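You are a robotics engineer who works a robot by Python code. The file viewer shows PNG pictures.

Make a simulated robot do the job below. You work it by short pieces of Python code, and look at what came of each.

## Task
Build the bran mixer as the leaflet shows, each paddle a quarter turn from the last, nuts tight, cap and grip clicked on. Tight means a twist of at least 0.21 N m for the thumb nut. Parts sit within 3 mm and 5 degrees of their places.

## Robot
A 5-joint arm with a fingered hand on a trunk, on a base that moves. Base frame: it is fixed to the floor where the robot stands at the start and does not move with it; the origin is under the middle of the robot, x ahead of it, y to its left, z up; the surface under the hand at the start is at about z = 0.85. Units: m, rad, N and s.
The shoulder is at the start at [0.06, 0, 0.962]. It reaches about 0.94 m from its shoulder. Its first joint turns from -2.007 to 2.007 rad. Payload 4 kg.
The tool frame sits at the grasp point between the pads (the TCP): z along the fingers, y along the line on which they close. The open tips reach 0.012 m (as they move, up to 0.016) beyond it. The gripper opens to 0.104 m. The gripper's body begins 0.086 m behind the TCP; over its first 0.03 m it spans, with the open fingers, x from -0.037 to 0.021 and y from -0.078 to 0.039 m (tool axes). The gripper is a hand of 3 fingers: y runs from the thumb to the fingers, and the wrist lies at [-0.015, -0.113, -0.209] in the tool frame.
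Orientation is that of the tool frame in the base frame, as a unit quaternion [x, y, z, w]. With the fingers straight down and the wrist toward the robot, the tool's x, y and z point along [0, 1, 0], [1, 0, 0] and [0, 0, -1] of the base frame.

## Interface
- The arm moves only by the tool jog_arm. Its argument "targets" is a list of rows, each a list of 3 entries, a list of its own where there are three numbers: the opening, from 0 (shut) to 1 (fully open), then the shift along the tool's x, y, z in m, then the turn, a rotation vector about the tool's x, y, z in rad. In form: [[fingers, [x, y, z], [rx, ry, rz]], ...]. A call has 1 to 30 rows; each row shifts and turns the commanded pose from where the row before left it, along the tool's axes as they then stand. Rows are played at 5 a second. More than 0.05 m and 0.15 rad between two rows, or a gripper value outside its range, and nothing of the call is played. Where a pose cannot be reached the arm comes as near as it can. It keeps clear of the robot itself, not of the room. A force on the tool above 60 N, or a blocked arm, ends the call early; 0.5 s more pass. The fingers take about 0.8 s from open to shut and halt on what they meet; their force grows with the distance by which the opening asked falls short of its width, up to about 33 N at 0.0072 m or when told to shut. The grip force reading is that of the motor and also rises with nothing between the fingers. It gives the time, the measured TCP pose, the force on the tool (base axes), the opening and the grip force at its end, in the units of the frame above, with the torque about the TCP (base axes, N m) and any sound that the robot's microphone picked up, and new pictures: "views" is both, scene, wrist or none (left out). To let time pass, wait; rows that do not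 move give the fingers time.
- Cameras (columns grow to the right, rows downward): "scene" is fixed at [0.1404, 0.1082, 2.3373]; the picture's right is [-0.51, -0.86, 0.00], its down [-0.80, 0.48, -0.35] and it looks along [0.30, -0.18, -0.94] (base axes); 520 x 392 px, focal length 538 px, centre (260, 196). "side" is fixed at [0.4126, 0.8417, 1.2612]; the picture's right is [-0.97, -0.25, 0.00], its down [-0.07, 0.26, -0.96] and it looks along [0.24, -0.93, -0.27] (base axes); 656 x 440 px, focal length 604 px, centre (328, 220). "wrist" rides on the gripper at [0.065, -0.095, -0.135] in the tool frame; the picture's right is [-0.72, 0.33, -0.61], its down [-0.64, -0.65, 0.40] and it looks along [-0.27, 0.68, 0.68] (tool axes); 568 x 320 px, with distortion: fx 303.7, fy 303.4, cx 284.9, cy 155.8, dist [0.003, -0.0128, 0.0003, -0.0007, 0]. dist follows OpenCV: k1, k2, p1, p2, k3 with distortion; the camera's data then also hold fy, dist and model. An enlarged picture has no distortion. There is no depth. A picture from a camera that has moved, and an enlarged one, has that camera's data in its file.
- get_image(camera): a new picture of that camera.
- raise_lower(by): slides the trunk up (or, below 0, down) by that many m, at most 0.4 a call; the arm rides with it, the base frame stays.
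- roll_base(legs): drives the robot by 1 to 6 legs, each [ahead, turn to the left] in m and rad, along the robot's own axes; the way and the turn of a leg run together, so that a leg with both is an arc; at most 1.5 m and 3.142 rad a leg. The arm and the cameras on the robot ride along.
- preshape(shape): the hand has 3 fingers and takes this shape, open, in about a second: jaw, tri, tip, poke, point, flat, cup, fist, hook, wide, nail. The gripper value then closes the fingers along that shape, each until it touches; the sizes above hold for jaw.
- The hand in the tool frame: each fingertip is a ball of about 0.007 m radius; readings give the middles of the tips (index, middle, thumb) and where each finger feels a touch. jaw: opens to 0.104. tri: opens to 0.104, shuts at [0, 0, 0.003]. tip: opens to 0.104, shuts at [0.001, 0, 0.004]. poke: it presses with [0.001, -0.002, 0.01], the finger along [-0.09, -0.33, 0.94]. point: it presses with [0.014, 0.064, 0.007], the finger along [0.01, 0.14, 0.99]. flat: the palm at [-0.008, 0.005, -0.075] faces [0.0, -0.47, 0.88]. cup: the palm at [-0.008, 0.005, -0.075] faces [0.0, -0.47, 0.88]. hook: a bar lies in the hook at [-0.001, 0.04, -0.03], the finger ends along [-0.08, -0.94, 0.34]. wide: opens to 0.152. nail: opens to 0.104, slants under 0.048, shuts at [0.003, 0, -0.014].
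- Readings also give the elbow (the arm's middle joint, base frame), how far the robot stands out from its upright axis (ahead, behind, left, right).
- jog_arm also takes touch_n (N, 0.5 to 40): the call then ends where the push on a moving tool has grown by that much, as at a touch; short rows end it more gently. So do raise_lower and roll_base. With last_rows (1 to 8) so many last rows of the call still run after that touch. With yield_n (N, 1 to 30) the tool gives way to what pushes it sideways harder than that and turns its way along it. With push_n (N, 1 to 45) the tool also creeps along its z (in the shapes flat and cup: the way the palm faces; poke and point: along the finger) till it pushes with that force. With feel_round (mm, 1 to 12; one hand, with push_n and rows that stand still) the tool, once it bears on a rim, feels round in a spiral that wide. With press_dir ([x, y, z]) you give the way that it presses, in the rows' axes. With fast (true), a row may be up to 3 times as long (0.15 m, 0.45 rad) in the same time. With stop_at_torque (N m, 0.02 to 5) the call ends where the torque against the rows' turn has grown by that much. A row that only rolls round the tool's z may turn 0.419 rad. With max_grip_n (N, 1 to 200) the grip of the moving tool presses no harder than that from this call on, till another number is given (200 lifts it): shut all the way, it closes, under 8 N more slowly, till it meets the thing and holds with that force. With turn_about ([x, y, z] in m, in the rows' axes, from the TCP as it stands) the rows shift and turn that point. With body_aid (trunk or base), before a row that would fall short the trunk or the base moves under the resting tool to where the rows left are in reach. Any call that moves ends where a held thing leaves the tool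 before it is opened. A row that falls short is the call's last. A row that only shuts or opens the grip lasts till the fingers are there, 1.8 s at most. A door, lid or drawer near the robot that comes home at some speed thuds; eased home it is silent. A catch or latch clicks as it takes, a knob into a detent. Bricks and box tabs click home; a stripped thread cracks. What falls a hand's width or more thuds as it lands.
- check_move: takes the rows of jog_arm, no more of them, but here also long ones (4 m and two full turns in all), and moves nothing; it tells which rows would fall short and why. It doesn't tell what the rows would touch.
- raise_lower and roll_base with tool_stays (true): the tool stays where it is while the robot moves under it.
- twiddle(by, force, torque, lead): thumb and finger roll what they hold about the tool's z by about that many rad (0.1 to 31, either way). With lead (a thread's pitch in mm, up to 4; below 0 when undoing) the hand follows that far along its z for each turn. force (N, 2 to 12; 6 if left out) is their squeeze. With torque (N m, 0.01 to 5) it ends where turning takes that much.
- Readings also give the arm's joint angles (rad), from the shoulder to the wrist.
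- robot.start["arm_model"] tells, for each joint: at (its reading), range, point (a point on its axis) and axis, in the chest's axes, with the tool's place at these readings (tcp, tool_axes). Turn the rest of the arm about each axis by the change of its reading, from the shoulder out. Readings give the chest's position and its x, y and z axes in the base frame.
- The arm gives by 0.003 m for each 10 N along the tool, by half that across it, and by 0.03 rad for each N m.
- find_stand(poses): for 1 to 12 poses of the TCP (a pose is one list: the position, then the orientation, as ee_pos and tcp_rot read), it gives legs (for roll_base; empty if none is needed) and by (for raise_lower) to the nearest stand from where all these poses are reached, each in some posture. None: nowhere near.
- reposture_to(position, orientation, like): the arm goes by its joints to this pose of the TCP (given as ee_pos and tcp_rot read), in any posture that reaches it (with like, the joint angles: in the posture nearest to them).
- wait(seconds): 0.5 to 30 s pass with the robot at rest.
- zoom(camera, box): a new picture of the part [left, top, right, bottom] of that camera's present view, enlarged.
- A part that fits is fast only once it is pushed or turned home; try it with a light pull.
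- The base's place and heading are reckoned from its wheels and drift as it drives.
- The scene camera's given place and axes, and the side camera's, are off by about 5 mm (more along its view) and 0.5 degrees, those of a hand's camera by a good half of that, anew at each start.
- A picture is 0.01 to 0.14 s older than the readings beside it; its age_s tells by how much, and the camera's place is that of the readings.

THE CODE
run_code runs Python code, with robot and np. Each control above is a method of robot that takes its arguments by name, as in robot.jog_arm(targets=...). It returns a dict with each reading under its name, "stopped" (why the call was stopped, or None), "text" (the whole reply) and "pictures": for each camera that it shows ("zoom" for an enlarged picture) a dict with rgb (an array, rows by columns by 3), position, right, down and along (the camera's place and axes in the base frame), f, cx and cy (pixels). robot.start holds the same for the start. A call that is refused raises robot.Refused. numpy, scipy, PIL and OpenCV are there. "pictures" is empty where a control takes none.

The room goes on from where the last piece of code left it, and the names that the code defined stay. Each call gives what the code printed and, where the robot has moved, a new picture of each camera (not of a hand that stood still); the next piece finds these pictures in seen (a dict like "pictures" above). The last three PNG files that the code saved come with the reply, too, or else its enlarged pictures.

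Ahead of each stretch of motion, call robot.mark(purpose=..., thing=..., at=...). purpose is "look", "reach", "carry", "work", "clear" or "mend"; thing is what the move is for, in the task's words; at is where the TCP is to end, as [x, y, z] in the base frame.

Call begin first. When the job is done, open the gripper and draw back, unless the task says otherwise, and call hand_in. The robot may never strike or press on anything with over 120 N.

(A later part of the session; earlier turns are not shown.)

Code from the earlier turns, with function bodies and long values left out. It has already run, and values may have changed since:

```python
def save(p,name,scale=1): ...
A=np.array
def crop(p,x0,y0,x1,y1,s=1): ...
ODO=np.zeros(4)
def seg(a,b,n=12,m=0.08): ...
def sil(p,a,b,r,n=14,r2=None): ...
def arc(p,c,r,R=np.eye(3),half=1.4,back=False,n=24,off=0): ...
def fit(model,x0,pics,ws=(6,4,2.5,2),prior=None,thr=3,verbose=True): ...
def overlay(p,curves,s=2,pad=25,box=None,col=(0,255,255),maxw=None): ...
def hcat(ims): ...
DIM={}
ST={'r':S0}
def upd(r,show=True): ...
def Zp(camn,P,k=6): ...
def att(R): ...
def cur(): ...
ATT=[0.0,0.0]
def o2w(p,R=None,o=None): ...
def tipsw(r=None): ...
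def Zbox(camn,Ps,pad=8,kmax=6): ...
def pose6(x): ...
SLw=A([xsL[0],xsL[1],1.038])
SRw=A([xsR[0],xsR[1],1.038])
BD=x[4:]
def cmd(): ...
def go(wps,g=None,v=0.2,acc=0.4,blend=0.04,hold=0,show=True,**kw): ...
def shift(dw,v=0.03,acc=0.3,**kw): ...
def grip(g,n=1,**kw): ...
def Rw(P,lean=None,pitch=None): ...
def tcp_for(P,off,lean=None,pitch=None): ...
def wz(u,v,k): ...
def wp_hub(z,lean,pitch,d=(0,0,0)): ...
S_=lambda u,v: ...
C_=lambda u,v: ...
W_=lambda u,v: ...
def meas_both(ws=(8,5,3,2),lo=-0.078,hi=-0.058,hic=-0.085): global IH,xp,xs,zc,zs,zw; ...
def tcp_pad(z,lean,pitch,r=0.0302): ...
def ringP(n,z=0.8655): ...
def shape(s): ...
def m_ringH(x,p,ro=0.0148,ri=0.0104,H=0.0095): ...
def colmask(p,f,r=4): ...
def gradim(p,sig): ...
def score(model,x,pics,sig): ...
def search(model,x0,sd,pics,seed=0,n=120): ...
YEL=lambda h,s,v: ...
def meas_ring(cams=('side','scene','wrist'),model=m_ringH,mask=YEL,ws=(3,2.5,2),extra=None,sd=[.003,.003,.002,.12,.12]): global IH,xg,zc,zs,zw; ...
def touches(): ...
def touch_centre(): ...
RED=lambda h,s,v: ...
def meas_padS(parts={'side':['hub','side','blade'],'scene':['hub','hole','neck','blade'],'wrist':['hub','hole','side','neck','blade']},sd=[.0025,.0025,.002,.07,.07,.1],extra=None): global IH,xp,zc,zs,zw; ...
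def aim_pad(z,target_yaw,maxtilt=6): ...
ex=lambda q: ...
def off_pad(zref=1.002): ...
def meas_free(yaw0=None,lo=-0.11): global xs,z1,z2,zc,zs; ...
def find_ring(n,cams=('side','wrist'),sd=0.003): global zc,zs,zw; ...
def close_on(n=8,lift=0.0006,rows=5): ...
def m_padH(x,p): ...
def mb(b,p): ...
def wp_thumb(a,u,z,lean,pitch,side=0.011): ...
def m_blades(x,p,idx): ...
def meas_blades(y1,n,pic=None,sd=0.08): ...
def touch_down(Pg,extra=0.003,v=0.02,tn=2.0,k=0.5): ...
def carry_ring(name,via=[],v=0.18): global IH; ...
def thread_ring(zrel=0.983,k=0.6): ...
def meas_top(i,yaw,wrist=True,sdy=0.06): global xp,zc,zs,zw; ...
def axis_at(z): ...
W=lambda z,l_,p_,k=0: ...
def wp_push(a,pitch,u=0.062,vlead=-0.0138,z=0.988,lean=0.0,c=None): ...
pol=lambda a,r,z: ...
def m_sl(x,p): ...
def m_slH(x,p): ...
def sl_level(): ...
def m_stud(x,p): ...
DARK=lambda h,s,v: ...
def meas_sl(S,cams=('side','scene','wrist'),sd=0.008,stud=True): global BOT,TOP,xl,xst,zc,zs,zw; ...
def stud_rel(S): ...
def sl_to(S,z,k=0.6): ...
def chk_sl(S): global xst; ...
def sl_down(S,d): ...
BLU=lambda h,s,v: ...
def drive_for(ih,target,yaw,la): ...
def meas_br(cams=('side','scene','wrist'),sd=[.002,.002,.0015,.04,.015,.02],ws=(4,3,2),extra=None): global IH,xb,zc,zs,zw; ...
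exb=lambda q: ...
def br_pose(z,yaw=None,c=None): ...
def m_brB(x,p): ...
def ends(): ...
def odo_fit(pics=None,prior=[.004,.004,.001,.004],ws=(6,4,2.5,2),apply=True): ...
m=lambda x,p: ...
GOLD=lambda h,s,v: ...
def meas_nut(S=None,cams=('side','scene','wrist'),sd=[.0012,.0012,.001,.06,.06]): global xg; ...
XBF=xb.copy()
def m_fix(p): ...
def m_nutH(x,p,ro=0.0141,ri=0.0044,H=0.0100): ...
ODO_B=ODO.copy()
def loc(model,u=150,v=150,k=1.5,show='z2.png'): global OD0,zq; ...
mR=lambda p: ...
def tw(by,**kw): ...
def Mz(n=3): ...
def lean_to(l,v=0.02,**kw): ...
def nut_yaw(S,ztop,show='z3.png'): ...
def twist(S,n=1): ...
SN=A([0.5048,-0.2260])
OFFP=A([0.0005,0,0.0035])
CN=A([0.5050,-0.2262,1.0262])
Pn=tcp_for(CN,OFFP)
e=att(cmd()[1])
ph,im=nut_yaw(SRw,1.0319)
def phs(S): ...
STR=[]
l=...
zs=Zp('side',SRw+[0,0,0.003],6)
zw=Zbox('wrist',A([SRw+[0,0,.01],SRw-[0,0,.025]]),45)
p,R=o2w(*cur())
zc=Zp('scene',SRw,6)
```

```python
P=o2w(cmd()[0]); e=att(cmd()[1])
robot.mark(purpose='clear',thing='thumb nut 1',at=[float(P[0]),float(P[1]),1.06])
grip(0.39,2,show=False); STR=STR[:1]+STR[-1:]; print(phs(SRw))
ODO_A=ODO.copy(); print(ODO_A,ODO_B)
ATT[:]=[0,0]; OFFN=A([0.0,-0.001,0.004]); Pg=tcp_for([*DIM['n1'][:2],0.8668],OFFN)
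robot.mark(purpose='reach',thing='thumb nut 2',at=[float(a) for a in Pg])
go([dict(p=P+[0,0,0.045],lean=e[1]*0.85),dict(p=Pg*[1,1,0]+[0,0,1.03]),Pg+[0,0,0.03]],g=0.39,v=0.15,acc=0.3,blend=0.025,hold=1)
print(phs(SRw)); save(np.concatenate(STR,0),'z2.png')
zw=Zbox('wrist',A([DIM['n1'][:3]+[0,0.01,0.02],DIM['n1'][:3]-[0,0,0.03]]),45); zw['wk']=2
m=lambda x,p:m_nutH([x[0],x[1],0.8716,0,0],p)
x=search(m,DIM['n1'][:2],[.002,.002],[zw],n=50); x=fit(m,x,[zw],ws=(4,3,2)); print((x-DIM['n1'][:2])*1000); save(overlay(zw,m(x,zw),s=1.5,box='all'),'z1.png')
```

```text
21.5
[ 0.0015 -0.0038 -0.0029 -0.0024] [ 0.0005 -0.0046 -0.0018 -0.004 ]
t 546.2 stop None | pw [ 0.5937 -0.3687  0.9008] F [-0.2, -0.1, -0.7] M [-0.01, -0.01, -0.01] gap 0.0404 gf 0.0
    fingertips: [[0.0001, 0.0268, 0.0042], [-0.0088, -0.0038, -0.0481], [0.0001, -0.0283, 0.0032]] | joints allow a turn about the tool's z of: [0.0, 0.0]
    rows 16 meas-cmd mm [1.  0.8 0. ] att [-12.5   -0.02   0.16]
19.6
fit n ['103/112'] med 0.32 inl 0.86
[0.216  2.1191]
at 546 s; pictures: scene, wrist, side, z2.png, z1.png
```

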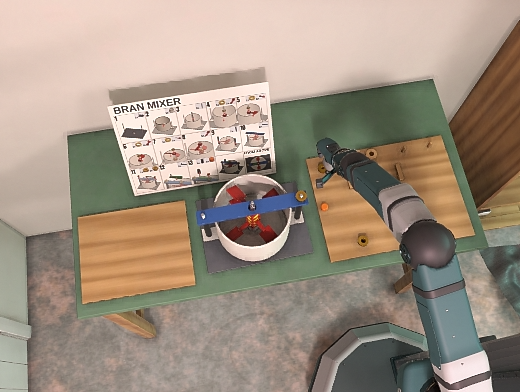

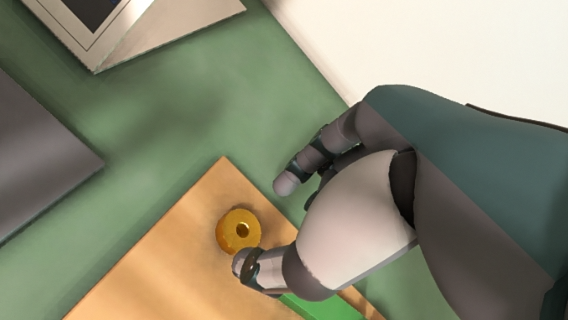

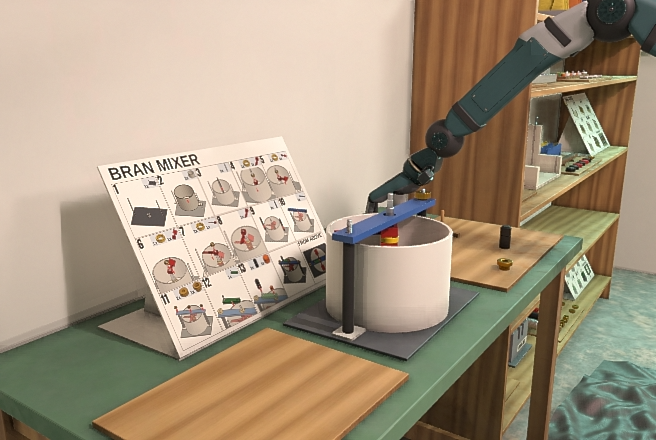

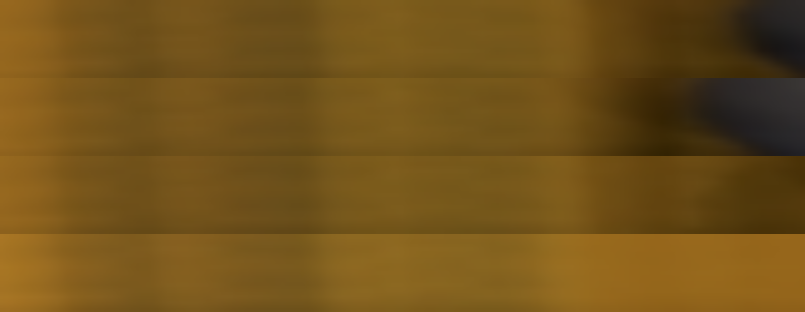

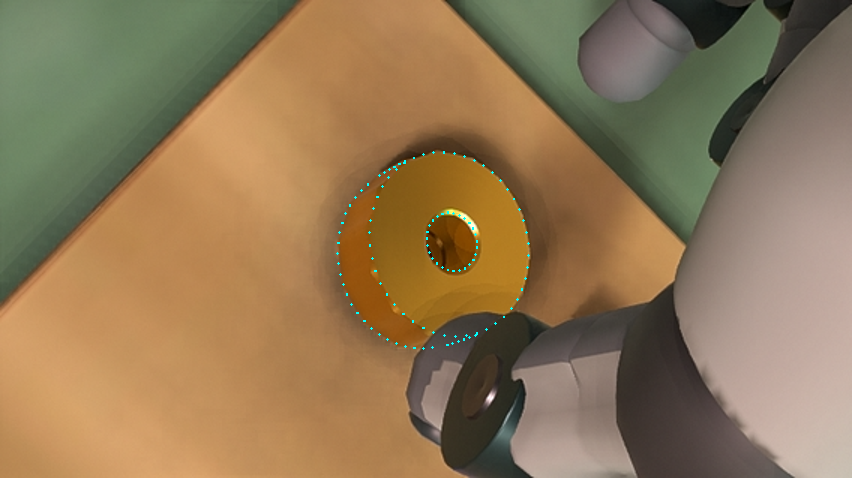

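```python
ODO[:2]-=(x-DIM['n1'][:2]); x=DIM['n1'][:2].copy()
Pg=tcp_for([*x,0.8668],OFFN)-(cur()[0]-cmd()[0])*[0.5,0.5,0.4]
r=go([Pg+[0,0,0.012],Pg],v=0.025,blend=0.004,touch_n=2.5)
zw=dict(Zbox('wrist',A([[*x,0.88],[*x,0.85]]),40),wk=2)
m3=lambda x,p:m_nutH([x[0],x[1],x[2],0,0],p)
x2=fit(m3,[*x,0.8716],[zw],ws=(5,3,2),prior=[.003,.003,.001]); p,R=o2w(*cur()); print(x2,'nut in tool',R.T@(x2-[0,0,0.005]-p)); save(overlay(zw,m3(x2,zw),s=1.5,box='all'),'z1.png')
```

```text
t 548.0 stop None | pw [ 0.593  -0.3701  0.8728] F [0.3, 0.1, -0.8] M [-0.02, 0.0, 0.03] gap 0.0404 gf 0.2
    fingertips: [[0.0001, 0.0268, 0.0042], [-0.0088, -0.0038, -0.0481], [0.0001, -0.0283, 0.0032]] | joints allow a turn about the tool's z of: [0.0, 0.0]
    rows 7 meas-cmd mm [ 0.8 -0.1  2. ] att [-12.34   0.07   0.09]
fit n ['112/112'] med 0.24 inl 0.77
[ 0.5925 -0.3691  0.8722] nut in tool [ 0.0008 -0.0007  0.0056]
at 548 s; pictures: scene, wrist, side, z1.png
```

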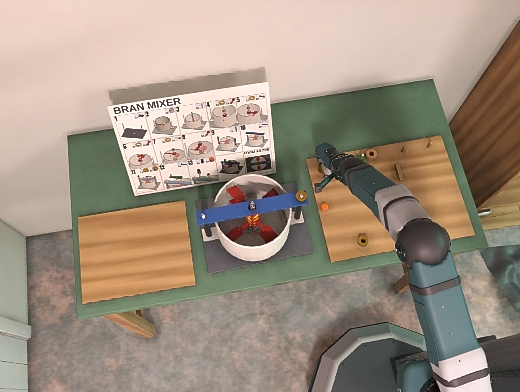

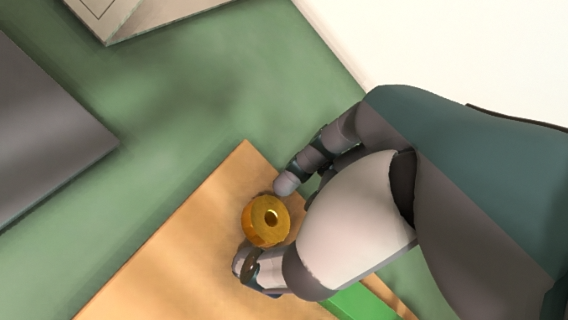

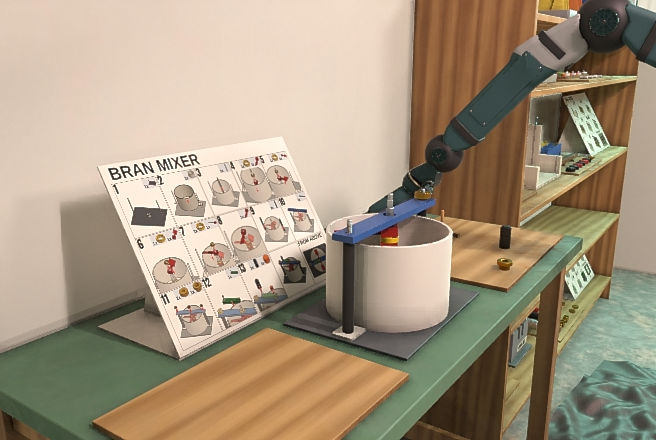

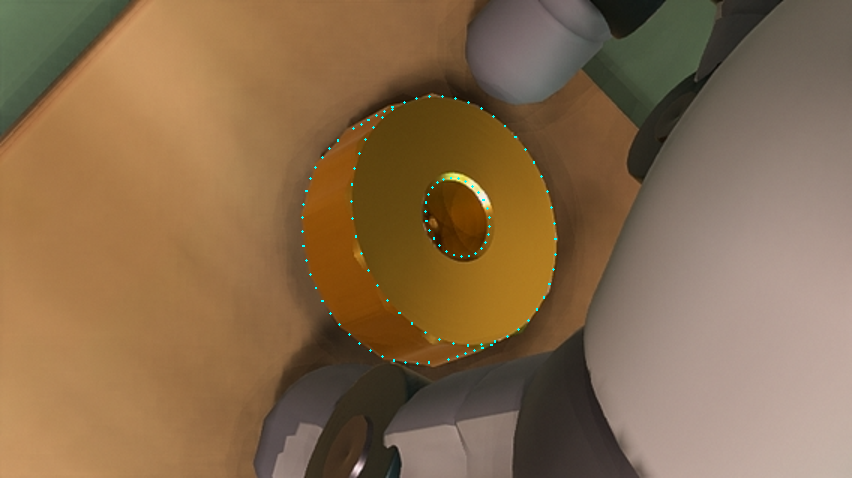

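```python
r=close_on(10,lift=-0.0018)
T=touches(); print(T); assert T[0] is not None and T[2] is not None
p,R=o2w(*cur()); IH=(A([0.0006,(T[0][1]+T[2][1])/2,-(x2[2]-p[2])]),R.T); print(IH[0])
P=o2w(cmd()[0]); Pc=cmd()[0]; ODO[:]=ODO_A; ODO[2]=-0.0022; P=o2w(Pc); Pt=tcp_for(SLw+[0,0,0.0145+0.005],IH[0])
robot.mark(purpose='carry',thing='thumb nut 2',at=[float(Pt[0]),float(Pt[1]),1.036])
go([P*[1,1,0]+[0,0,1.09],Pt+[0,0,0.032],Pt],v=0.17,acc=0.22,blend=0.04,hold=1)
def m_fixL(p):
    c,R=pose6(XBF); Lh,Wh=BD[:2]; e=lambda u,v,w=0:c+R@A([u,v,w])
    return [seg(e(Lh,Wh),e(0.12,Wh),20),seg(e(Lh,Wh),e(Lh,0.0),20),arc(p,SLw*[1,1,0]+[0,0,1.018],0.004,half=1.3,n=12)]+sil(p,SLw*[1,1,0]+[0,0,0.865],SLw*[1,1,0]+[0,0,0.96],0.0087,n=30)
zq=wz(215,235,2.2); save(overlay(zq,m_fixL(zq),s=1.6,box='all'),'z2.png')
d=meas_nut(SLw,cams=('side','scene'))
```

```text
t 550.3 stop None | pw [ 0.5939 -0.3698  0.8696] F [-0.5, 0.7, -0.1] M [-0.04, -0.01, 0.0] gap 0.0218 gf 10.1
    mean force: [-0.02, 0.05, -0.16] | fingertips: [[0.0003, 0.0168, 0.004], [-0.0092, -0.0041, -0.0562], [-0.0007, -0.0201, 0.0032]] | touch: [[-0.0001, 0.0115, 0.0039], -, [0.0, -0.0154, 0.0031]] | joints allow a turn about the tool's z of: [0.0, 0.0]
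    rows 6 meas-cmd mm [1.7 0.2 0.6] att [-12.34   0.07   0.09]
[array([-0.0001,  0.0115,  0.0039]), None, array([ 0.    , -0.0154,  0.0031])]
[ 0.0006 -0.002  -0.0026]
t 555.1 stop None | pw [0.5908 0.0173 1.0558] F [0.1, 0.1, 0.3] M [0.01, -0.01, 0.0] gap 0.0207 gf 9.8
    fingertips: [[0.0003, 0.0168, 0.004], [-0.0093, -0.0026, -0.058], [0.0017, -0.0205, 0.0027]] | touch: [[-0.0002, 0.0118, 0.0042], -, [0.0012, -0.0142, 0.0025]] | joints allow a turn about the tool's z of: [0.0, 0.0]
    rows 23 meas-cmd mm [0.6 0.5 0.9] att [19.38 -0.04  0.25]
fit n ['97/142', '33/112'] med 0.32 inl 0.81
part [0.5909 0.017  1.0567] tilt [0.2 0.8] in hand [-0.0004 -0.     -0.0009] level [-0.4 -0.4]
nut bottom - stud top mm [2.6 0.3 4.2]
at 555 s; pictures: scene, wrist, side, z2.png, z1.png
```

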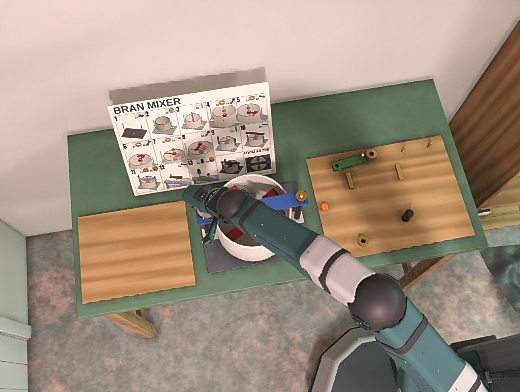

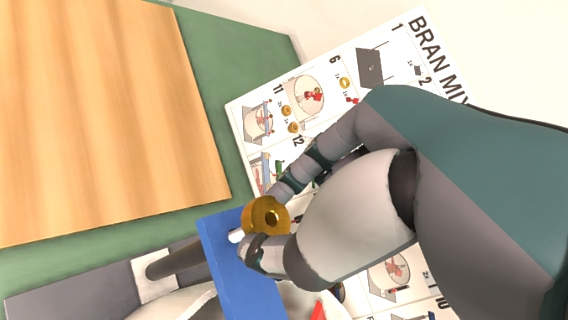

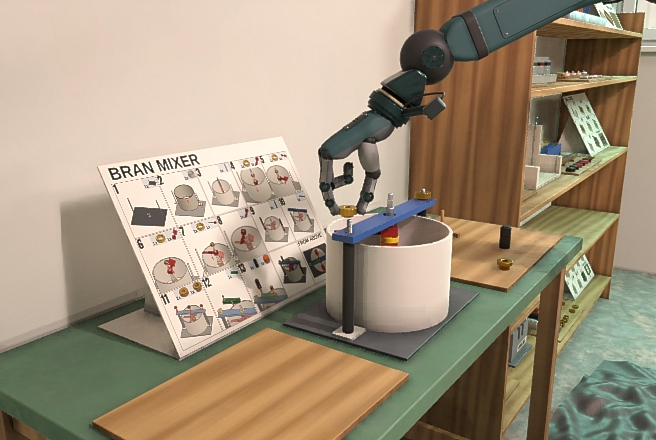

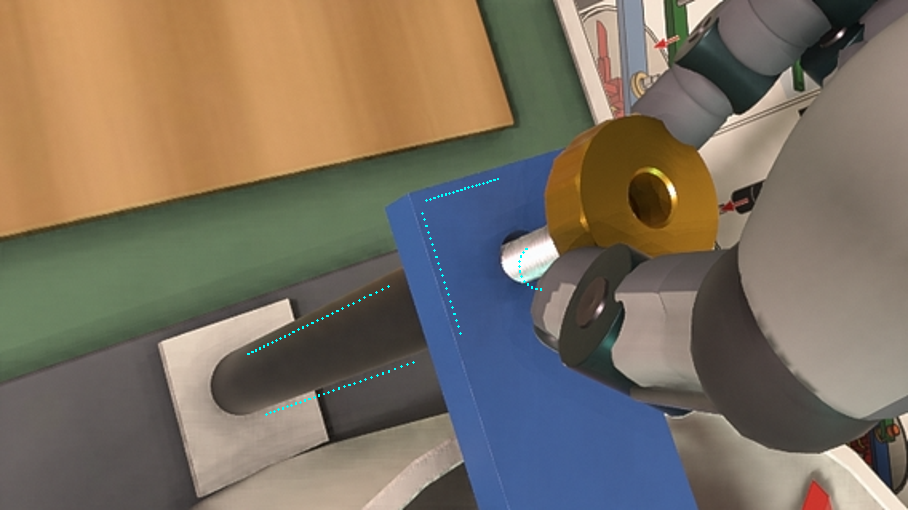

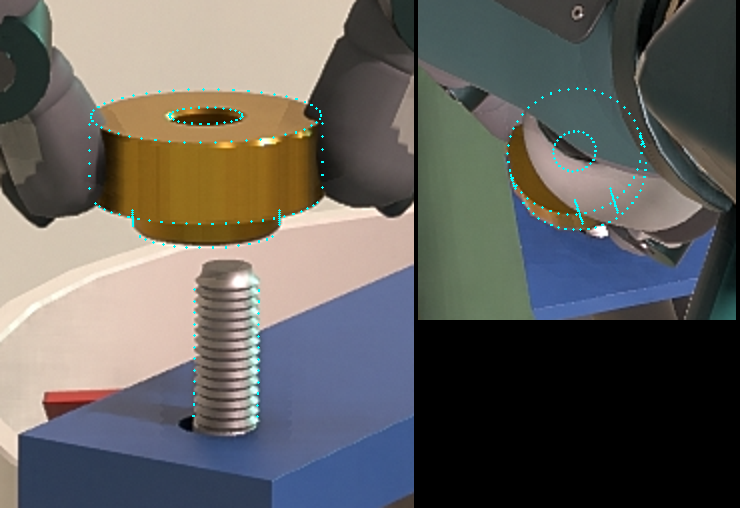

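```python
zs=Zbox('side',A([SLw+[0,0,.02],SRw+[0,0,.02],SLw-[0,0,.05],SRw-[0,0,.05]]),25); zc=Zbox('scene',A([SLw,SRw]),22)
for q in (zs,zc): colmask(q,BLU,3)
xb=fit(m_brB,XBF,[zs,zc],ws=(5,3,2),prior=[.002,.001,.0005,.005,.003,.01]); print(xb[:3],np.degrees(xb[3:])); o=ends(); XBF=xb.copy()
def loc2(model,u,v,k,show='z2.png',sd=0.002):
    global zq
    zq=wz(u,v,k); zq['model']=model; zq['wk']=1.3
    m=lambda x,p:[c+A([x[0],x[1],0]) for c in model(p)]; x=search(m,[0,0],[sd,sd],[zq],n=50); x=fit(m,x,[zq],ws=(4,3,2),verbose=False)
    ODO[:2]-=x; zq['odo']=ODO.copy(); print('odo shift',(-x*1000).round(1))
    if show: save(overlay(zq,model(zq),s=1.6,box='all'),show)
loc2(m_fixL,215,235,2.2)
d=meas_nut(SLw,sd=[.001,.001,.0007,.03,.03])
```

```text
fit n ['209/252', '52/200'] med 0.26 inl 0.85
[ 0.5471 -0.1042  1.018 ] [ 0.1921 -0.0625 70.9354]
hole bottom - stud top mm: left (n,l,z) [  0.7   0.7 -30.4] right [ -0.2   1.  -30.7]
odo shift [ 1.8 -2.8]
fit n ['94/142', '31/112', '80/112'] med 0.43 inl 0.68
part [0.5904 0.0172 1.0567] tilt [0.6 1.5] in hand [ 0.0032 -0.0012 -0.0009] level [-1.1 -1. ]
nut bottom - stud top mm [1.9 0.5 4.2]
at 555 s; pictures: z2.png, z1.png
```

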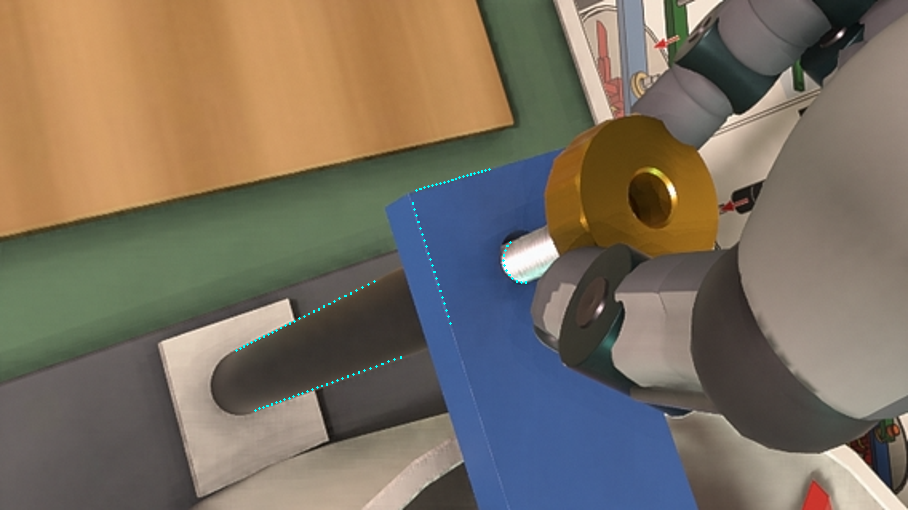

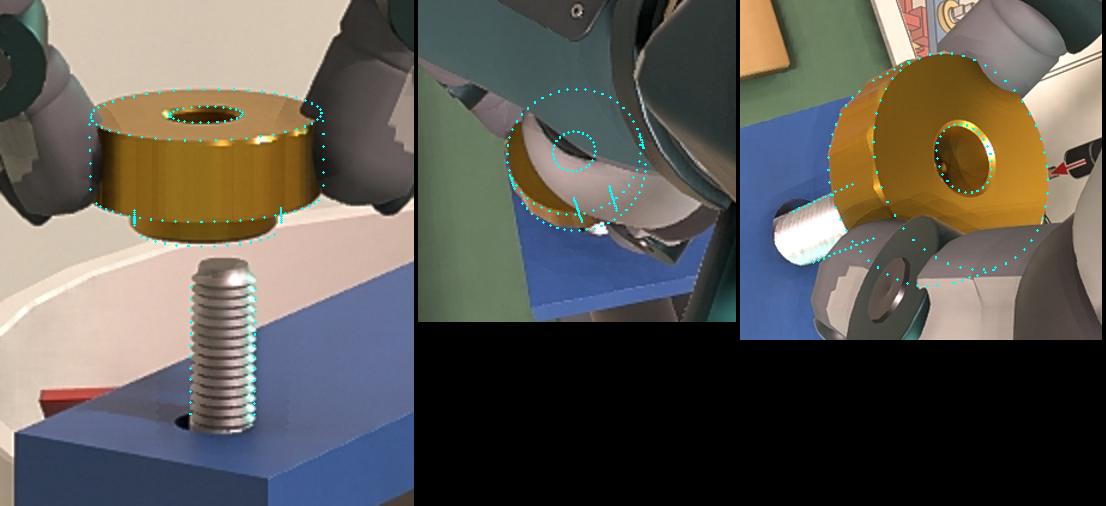

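```python
shift([-0.0025,-0.0004,-0.0025],v=0.01,hold=1,show=False)
loc2(m_fixL,215,235,2.2,show=None,sd=0.001); d=meas_nut(SLw,sd=[.001,.001,.0007,.03,.03])
if np.linalg.norm(d[:2])<0.0013:
    p0=o2w(cmd()[0])-d*[0.6,0.6,0]; e=att(cmd()[1]); ATT[:]=e[1:]
    r=go([p0-[0,0,0.001],p0-[0,0,0.021]],v=0.01,blend=0.0005,touch_n=2.5)
    loc2(m_fixL,215,235,2.2,show=None,sd=0.001); d=meas_nut(SLw,sd=[.001,.001,.001,.03,.03])
```

```text
odo shift [-1.   1.6]
fit n ['96/142', '34/112', '81/112'] med 0.41 inl 0.77
part [0.5881 0.0161 1.0549] tilt [0.5 0.7] in hand [ 0.0012 -0.0018 -0.0017] level [-0.7 -0.3]
nut bottom - stud top mm [-0.2 -0.5  2.4]
t 558.7 stop stopped in row 11: the force on the tool changed by as much as was asked; the commanded pose now lies on the row's line, as far along as the tool got | pw [0.5897 0.0169 1.0358] F [0.5, 1.5, 0.8] M [0.02, 0.01, 0.01] gap 0.021 gf 10.3
    fingertips: [[0.0006, 0.016, 0.0042], [-0.0093, -0.0026, -0.058], [0.0017, -0.0205, 0.0027]] | touch: [[0.0005, 0.012, 0.0038], -, [0.0008, -0.015, 0.0028]] | joints allow a turn about the tool's z of: [0.0, 0.0] | stopped in row 11: the force on the tool changed by as much as was asked; the commanded pose now lies on the row's line, as far along as the tool got
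    rows 11 meas-cmd mm [0.3 0.9 0.6] att [19.38  0.03  0.16]
odo shift [ 2.6 -0.5]
fit n ['87/142', '25/112', '80/112'] med 0.4 inl 0.74
part [0.5877 0.017  1.0371] tilt [-0.   0.7] in hand [ 0.0021 -0.0041 -0.0013] level [-0.2 -0.5]
nut bottom - stud top mm [ -0.6   0.3 -15.4]
at 559 s; pictures: scene, wrist, side, z1.png
```

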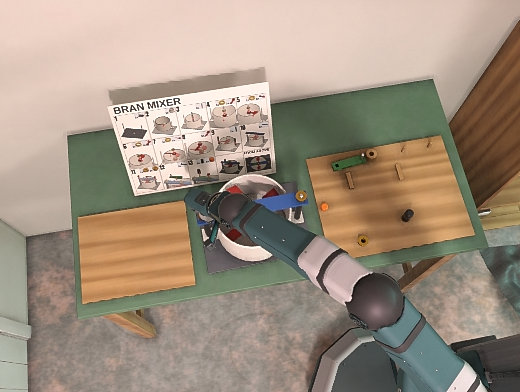

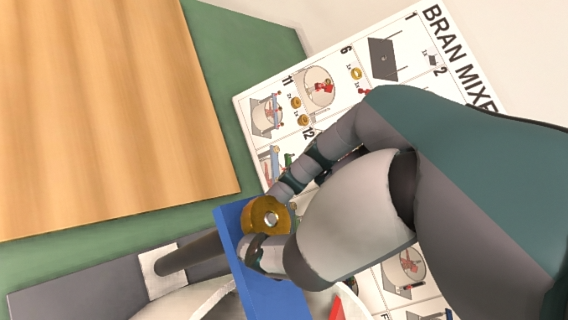

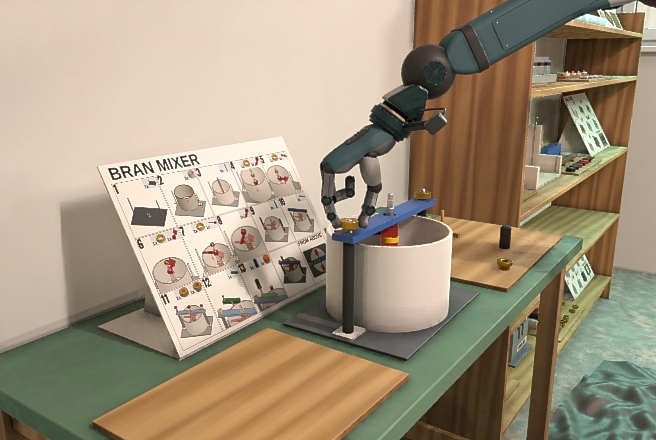

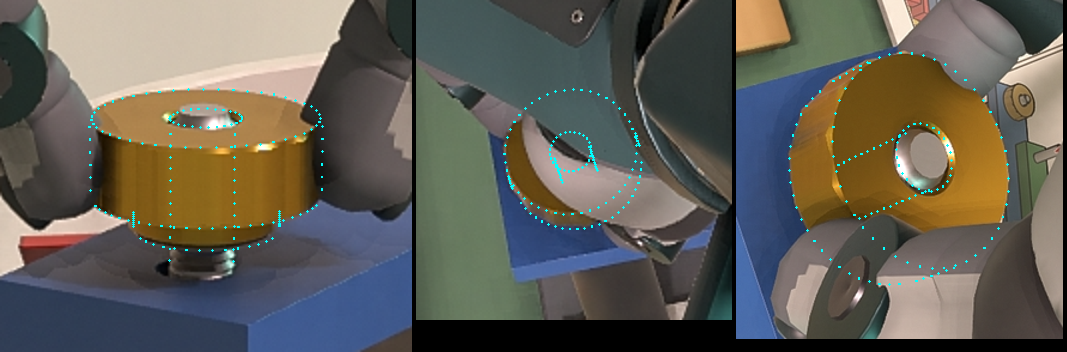

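```python
robot.mark(purpose='work',thing='thumb nut 2',at=[float(SLw[0]),float(SLw[1]),1.031])
ODO[0]-=0.0012
r=tw(18.5,lead=1.5,force=8); print(r['text'].split('chest axes')[1])
IH=(A([0.0005,-0.001,-0.001]),IH[1]); d=meas_nut(SLw,cams=('side','scene'),sd=[.0015,.0015,.0015,.02,.02])
STR=[]; print(phs(SLw))
```

```text
t 612.2 stop None | pw [0.5906 0.0146 1.0309] F [-0.4, 0.4, 0.0] M [0.02, 0.02, -0.02] gap 0.027 gf 0.0
    fingertips: [[0.0072, 0.0202, 0.0038], [-0.0093, -0.0026, -0.0504], [-0.006, -0.0229, 0.0043]] | fingers rolled: 18.588 | strokes: 27
: [[0.3426, 0.9395, 0.0], [-0.9395, 0.3426, 0.0001], [0.0001, 0.0, 1.0]]
fingers rolled: 18.588
strokes: 27
fit n ['95/142', '26/112'] med 0.33 inl 0.87
part [0.5882 0.017  1.0327] tilt [-1.8 -0.2] in hand [ 0.0031 -0.0015 -0.0017] level [ 1.8 -0.3]
nut bottom - stud top mm [  0.1  -0.2 -19.8]
8.2
at 612 s; pictures: scene, wrist, side, z1.png
```

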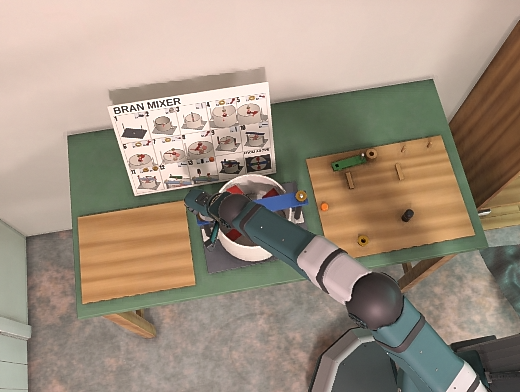

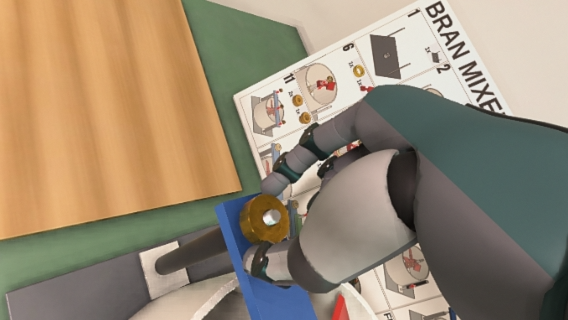

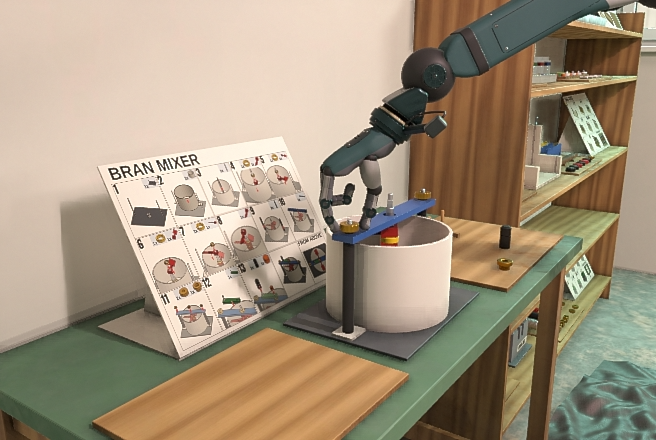

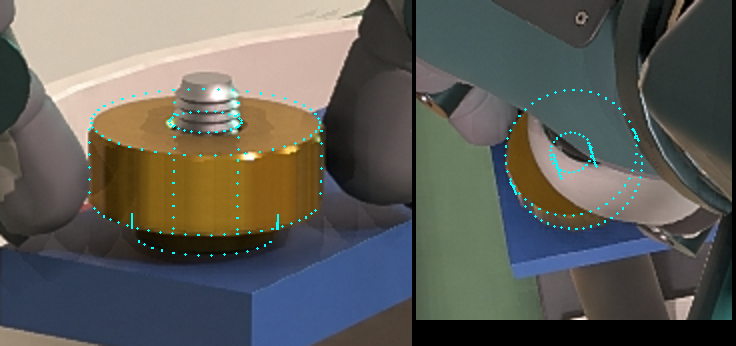

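```python
r=tw(6,lead=1.5,force=12,torque=0.12); print(r['text'].split('chest axes')[1])
d=meas_nut(SLw,cams=('side','scene'),sd=[.0015,.0015,.0015,.02,.02]); print(phs(SLw))
zw=Zbox('wrist',A([SLw+[0,0,.01],SLw-[0,0,.025]]),45); zw['wk']=2
mN=lambda x,p:m_nutH([x[0],x[1],x[2],0,0],p); x2=search(mN,[*SLw[:2],1.032],[.002,.002,.001],[zw],n=50); x2=fit(mN,x2,[zw],ws=(4,3,2),prior=[.003,.003,.001]); p,R=o2w(*cur()); print(x2,'nut in tool',R.T@(x2-[0,0,0.005]-p)); save(overlay(zw,mN(x2,zw),s=1.5,box='all'),'z2.png')
```

```text
t 621.1 stop the twist at the wrist rose to the torque asked for | pw [0.5905 0.0146 1.0305] F [0.3, 0.1, -0.3] M [0.01, 0.0, -0.01] gap 0.0299 gf 0.1
    mean force: [-1.34, -2.27, 0.14] | fingertips: [[-0.0002, 0.0235, 0.004], [-0.0082, -0.0038, -0.0512], [-0.0003, -0.0235, 0.0029]] | fingers rolled: 2.077 | strokes: 3 | stopped: the twist at the wrist rose to the torque asked for
: [[0.3422, 0.9396, 0.0], [-0.9396, 0.3422, 0.0001], [0.0001, 0.0, 1.0]]
fingers rolled: 2.077
strokes: 3
stopped: the twist at the wrist rose to the torque asked for
fit n ['92/142', '29/112'] med 0.33 inl 0.85
part [0.5883 0.0169 1.0322] tilt [-0.9 -0.4] in hand [ 0.0029 -0.0013 -0.0017] level [1.  0.2]
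nut bottom - stud top mm [  0.3  -0.1 -20.3]
4.1
fit n ['95/112'] med 0.22 inl 0.84
[0.5881 0.0174 1.0323] nut in tool [ 0.0034 -0.0014  0.0032]
at 621 s; pictures: scene, wrist, side, z1.png, z2.png
```

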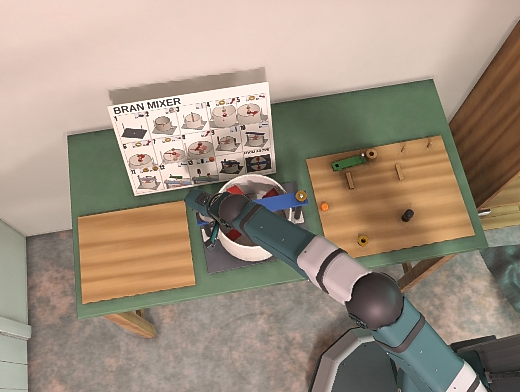

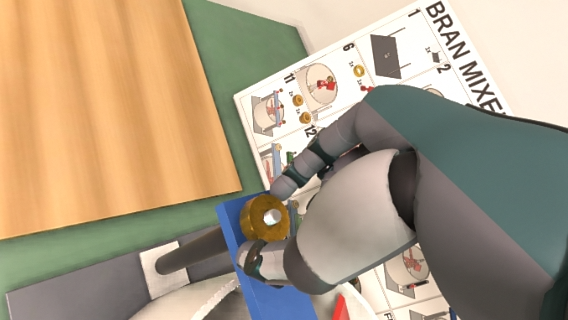

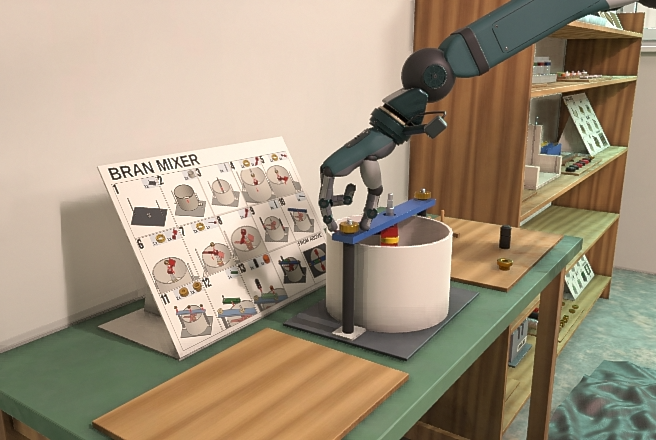

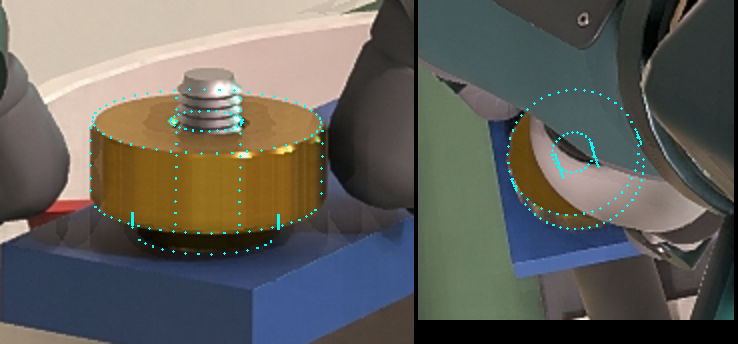

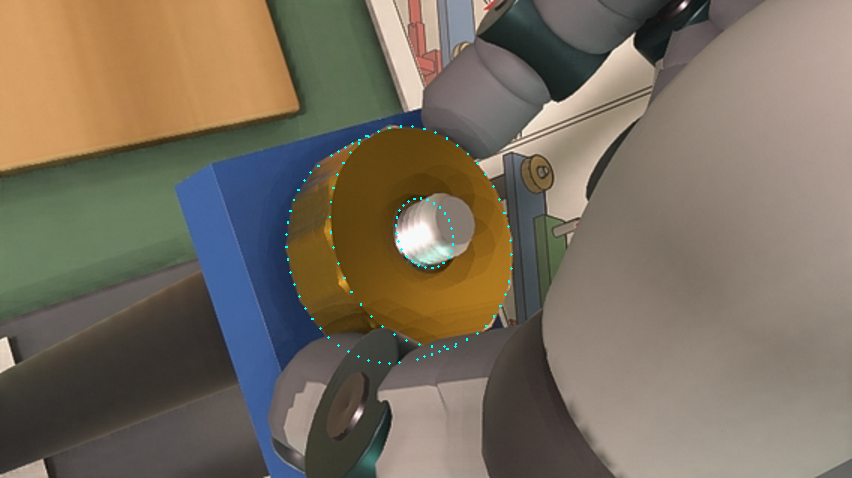

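```python
SN=A([0.5881,0.0171]); OFFP=A([0.0005,0,0.0035]); CN=A([*SN,1.0262])
ls=np.radians([4,9,14,18]); go([dict(p=tcp_for(CN,OFFP,a,0),lean=a,pitch=0,g=0.39) for a in ls],v=0.06,blend=0.002,hold=1)
def nut_tool(S):
    global zw
    zw=Zbox('wrist',A([S+[0,0,.01],S-[0,0,.025]]),45); zw['wk']=2
    x2=search(mN,[*S[:2],1.032],[.002,.002,.001],[zw],n=50); x2=fit(mN,x2,[zw],ws=(4,3,2),prior=[.003,.003,.001]); p,R=o2w(*cur()); t=R.T@(x2-[0,0,0.005]-p); print(x2,'nut in tool',t); save(overlay(zw,mN(x2,zw),s=1.5,box='all'),'z2.png'); return x2,t
x2,t=nut_tool(SLw); print(Mz(1))
```

```text
t 623.2 stop None | pw [0.587  0.0138 1.029 ] F [-0.2, 0.0, -0.9] M [-0.02, 0.0, -0.02] gap 0.0388 gf 0.1
    fingertips: [[0.0001, 0.0272, 0.0042], [-0.0087, -0.0041, -0.0466], [-0.0002, -0.0289, 0.0029]] | joints allow a turn about the tool's z of: [0.0, 0.0]
    rows 9 meas-cmd mm [-1.  -1.7 -0.4] att [-4.08 18.08 -0.17]
fit n ['104/112'] med 0.23 inl 0.84
[0.5883 0.017  1.0345] nut in tool [0.0032 0.001  0.0005]
[-0.02  -0.005 -0.01 ]
at 624 s; pictures: scene, wrist, side, z2.png
```

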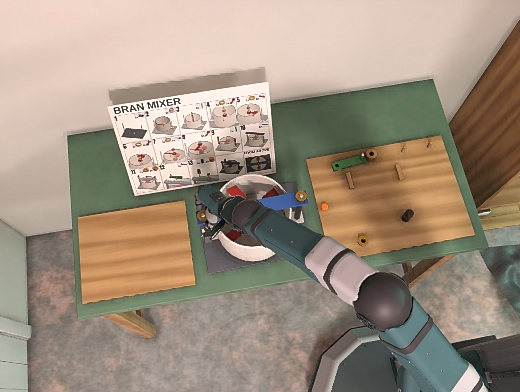

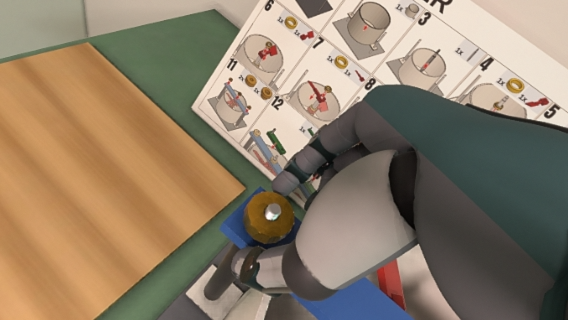

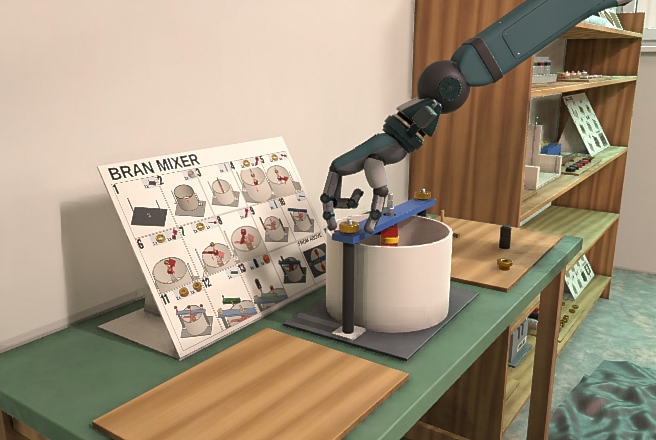

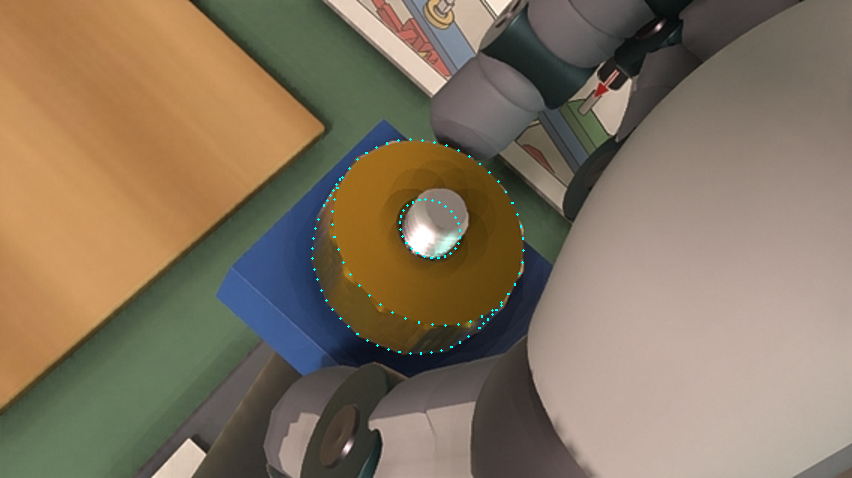

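```python
CN=CN+A([0.0003,0.001,0.0008]); lean_to(18.01,show=False) if False else go([dict(p=tcp_for(CN,OFFP,np.radians(18),0),lean=np.radians(18),pitch=0)],v=0.02,show=False)
grip(0,4,max_grip_n=26,show=False); twist(SN); print(touches())
STR=[]; print(phs(SLw))
l=18
for i in range(6):
    l+=3 if i<2 else 2
    lean_to(l,show=False); T,F=twist(SN); print('   phase',phs(SLw))
    if T>0.265 or np.linalg.norm(F)>13: break
zs=Zp('side',SLw+[0,0,0.003],6); zw=Zbox('wrist',A([SLw+[0,0,.01],SLw-[0,0,.025]]),45); save(hcat([crop(zs,228,120,428,320,3)['rgb'],crop(zw,0,0,568,320,1.8)['rgb']]),'z3.png'); save(np.concatenate(STR,0),'z2.png')
```

```text
yaw -4.2 lean 18.1 Mz 0.015 twist 0.020 F [ 2.4  0.1 -0.1] Mxy [-0.02 -0.06] gf 26.0 nut in tool [ 1.9 -1.5] tips [[1.0, 18.0, 3.8], [-8.8, -2.7, -57.5], [-0.4, -18.7, 3.3]]
[array([-0.0003,  0.0144,  0.0043]), None, array([-0.0003, -0.0138,  0.0029])]
4.7
yaw -7.2 lean 20.9 Mz 0.025 twist 0.027 F [ 2.2 -1.7  0.2] Mxy [ 0.   -0.04] gf 26.0 nut in tool [ 1.4 -1.2] tips [[1.0, 18.0, 3.8], [-9.0, -2.0, -58.2], [-1.2, -17.7, 2.1]]
   phase 4.2
yaw -10.2 lean 23.9 Mz 0.170 twist 0.172 F [ 2.5 -0.4  0. ] Mxy [-0.   -0.04] gf 26.0 nut in tool [ 0.6 -0.2] tips [[-0.7, 17.6, 4.1], [-9.0, -2.0, -58.2], [-2.0, -18.1, 1.8]]
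   phase 4.1
yaw -11.8 lean 25.8 Mz 0.190 twist 0.190 F [ 2.2 -2.2  0.7] Mxy [ 0.   -0.05] gf 25.9 nut in tool [ 0.4 -0.9] tips [[0.7, 18.6, 4.3], [-9.0, -2.0, -58.2], [-0.8, -16.7, 2.1]]
   phase 4.7
yaw -13.4 lean 27.7 Mz 0.230 twist 0.232 F [ 3.8 -2.2 -0.4] Mxy [-0.02 -0.07] gf 25.7 nut in tool [ 0.5 -0.5] tips [[0.1, 17.8, 4.9], [-9.0, -2.0, -58.2], [-0.8, -16.7, 2.1]]
   phase 4.3
yaw -15.7 lean 29.7 Mz 0.035 twist 0.038 F [2.9 0.2 0. ] Mxy [0.02 0.01] gf 25.8 nut in tool [ 0.4 -1.3] tips [[-0.4, 13.5, 4.2], [-9.0, -2.0, -58.2], [0.4, -15.3, 2.4]]
   phase 3.5
yaw -17.3 lean 31.9 Mz 0.080 twist 0.082 F [2.6 0.2 0.3] Mxy [0.01 0.04] gf 26.4 nut in tool [ 0.3 -1.2] tips [[-0.4, 13.5, 4.2], [-9.0, -2.0, -58.2], [-0.4, -15.1, 1.6]]
   phase 4.0
at 636 s; pictures: scene, wrist, side, z3.png, z2.png
```

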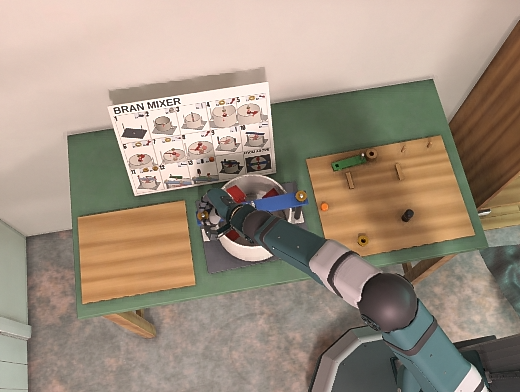

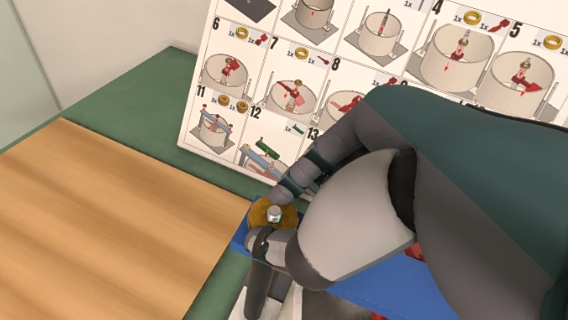

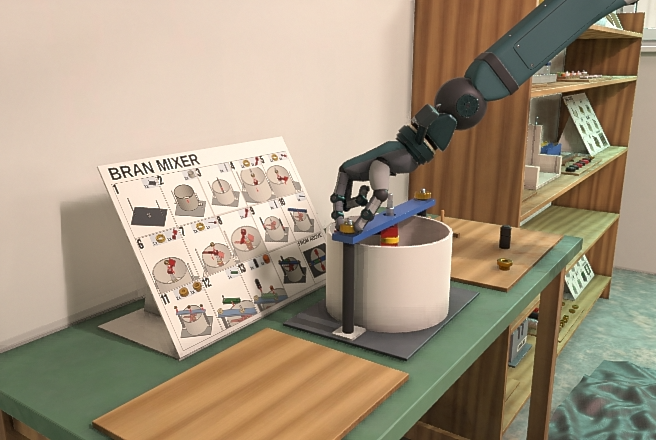

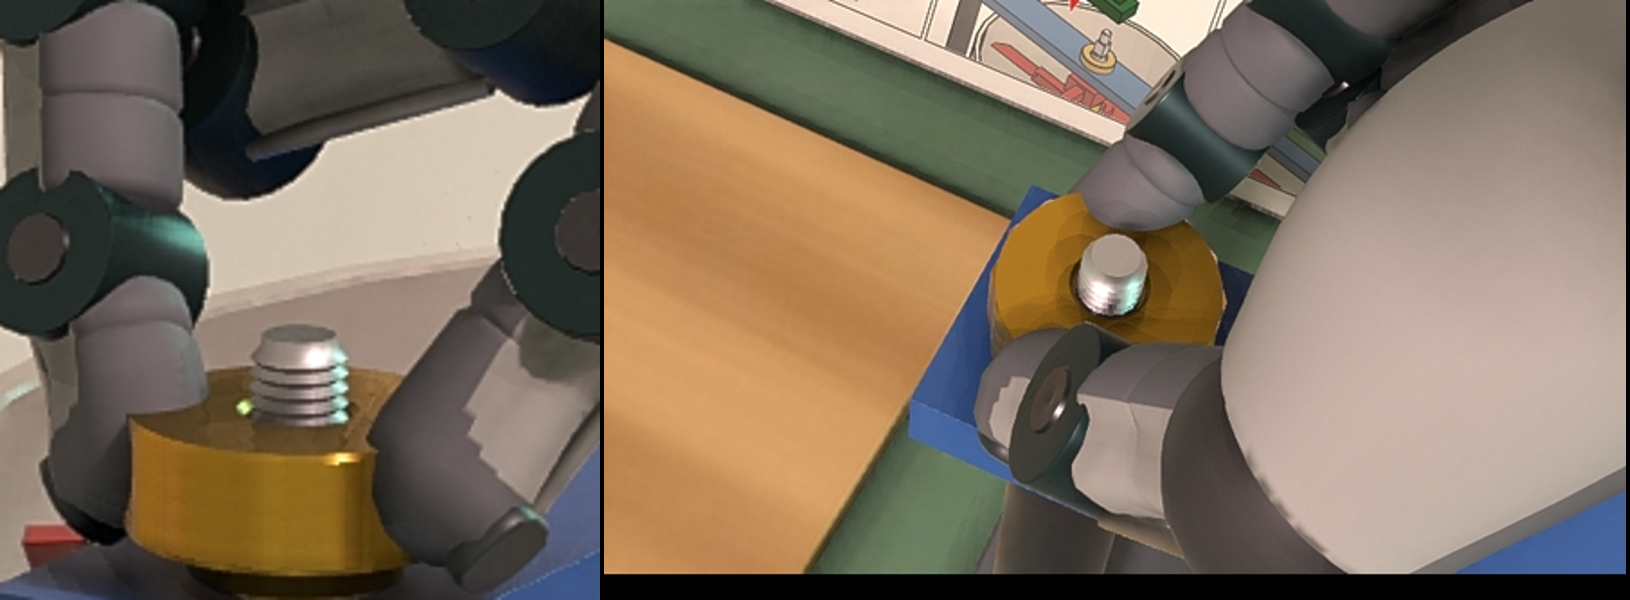

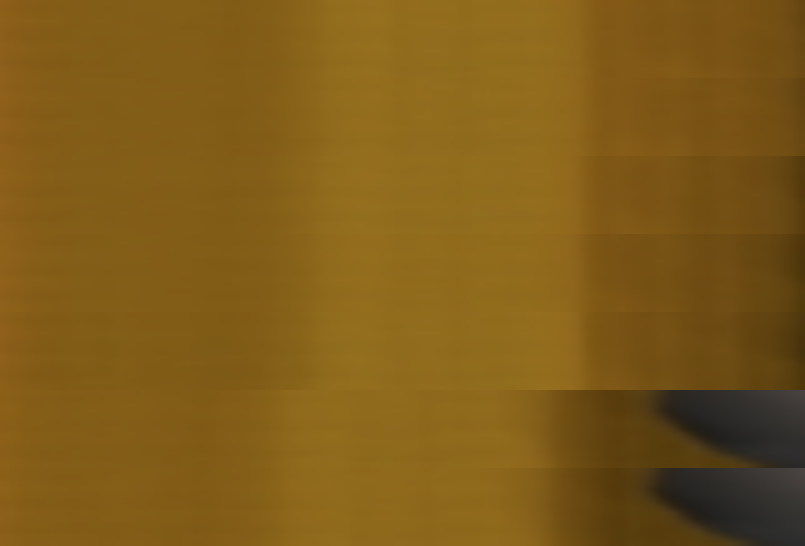

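```python
print(ST['r']['text']); p,R=o2w(*cur())
for t in touches():
    if t is not None: w=p+R@t; print('touch: radius from stud',np.linalg.norm(w[:2]-SN).round(4),'z',w[2].round(4))
print(tipsw())
SOUND=[]
_upd=upd
def upd(r,show=True):
    s=[l for l in r['text'].split('\n') if any(k in l.lower() for k in ('sound','click','crack','thud','heard','microphone'))]
    if s: SOUND.append((r['t'],s)); print('SOUND',r['t'],s)
    return _upd(r,show)
```

```text
t: 635.9
ee_pos: [0.5846, 0.0213, 1.0319]
tcp_rot: [0.774, 0.571, 0.222, -0.162]
ft_force: [1.9, 0.7, 0.5]
mean force: [2.55, 0.18, 0.27]
moment: [0.04, 0.04, 0.1]
finger_gap: 0.0151
finger_force: 26.4
shape: tip
fingertips: [[-0.0004, 0.0135, 0.0042], [-0.009, -0.002, -0.0582], [-0.0004, -0.0151, 0.0016]]
touch: [[0.0001, 0.0141, 0.0038], -, [-0.0003, -0.0138, 0.0025]]
joint angles: [0.911, 0.747, 0.0, 1.538, 0.0, 0.03, 0.801]
elbow: [0.1588, -0.1523, 1.4055]
trunk travel left (down, up): [-0.694, 0.296]
robot x, y, heading: [-0.1026, -0.287, 1.224]
stands out: [0.54, 0.286, 0.326, 0.588]
chest position: [-0.1055, -0.2878, 1.1812]
chest axes: [[0.3425, 0.9395, -0.0001], [-0.9395, 0.3425, 0.0003], [0.0003, 0.0, 1.0]]
touch: radius from stud 0.0154 z 1.0269
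touch: radius from stud 0.0126 z 1.0277
[[ 0.6026  0.0142  1.0262]
 [ 0.5756 -0.0197  1.0748]
 [ 0.5748  0.0215  1.0284]]
at 636 s; pictures: none, as the robot has not moved
```

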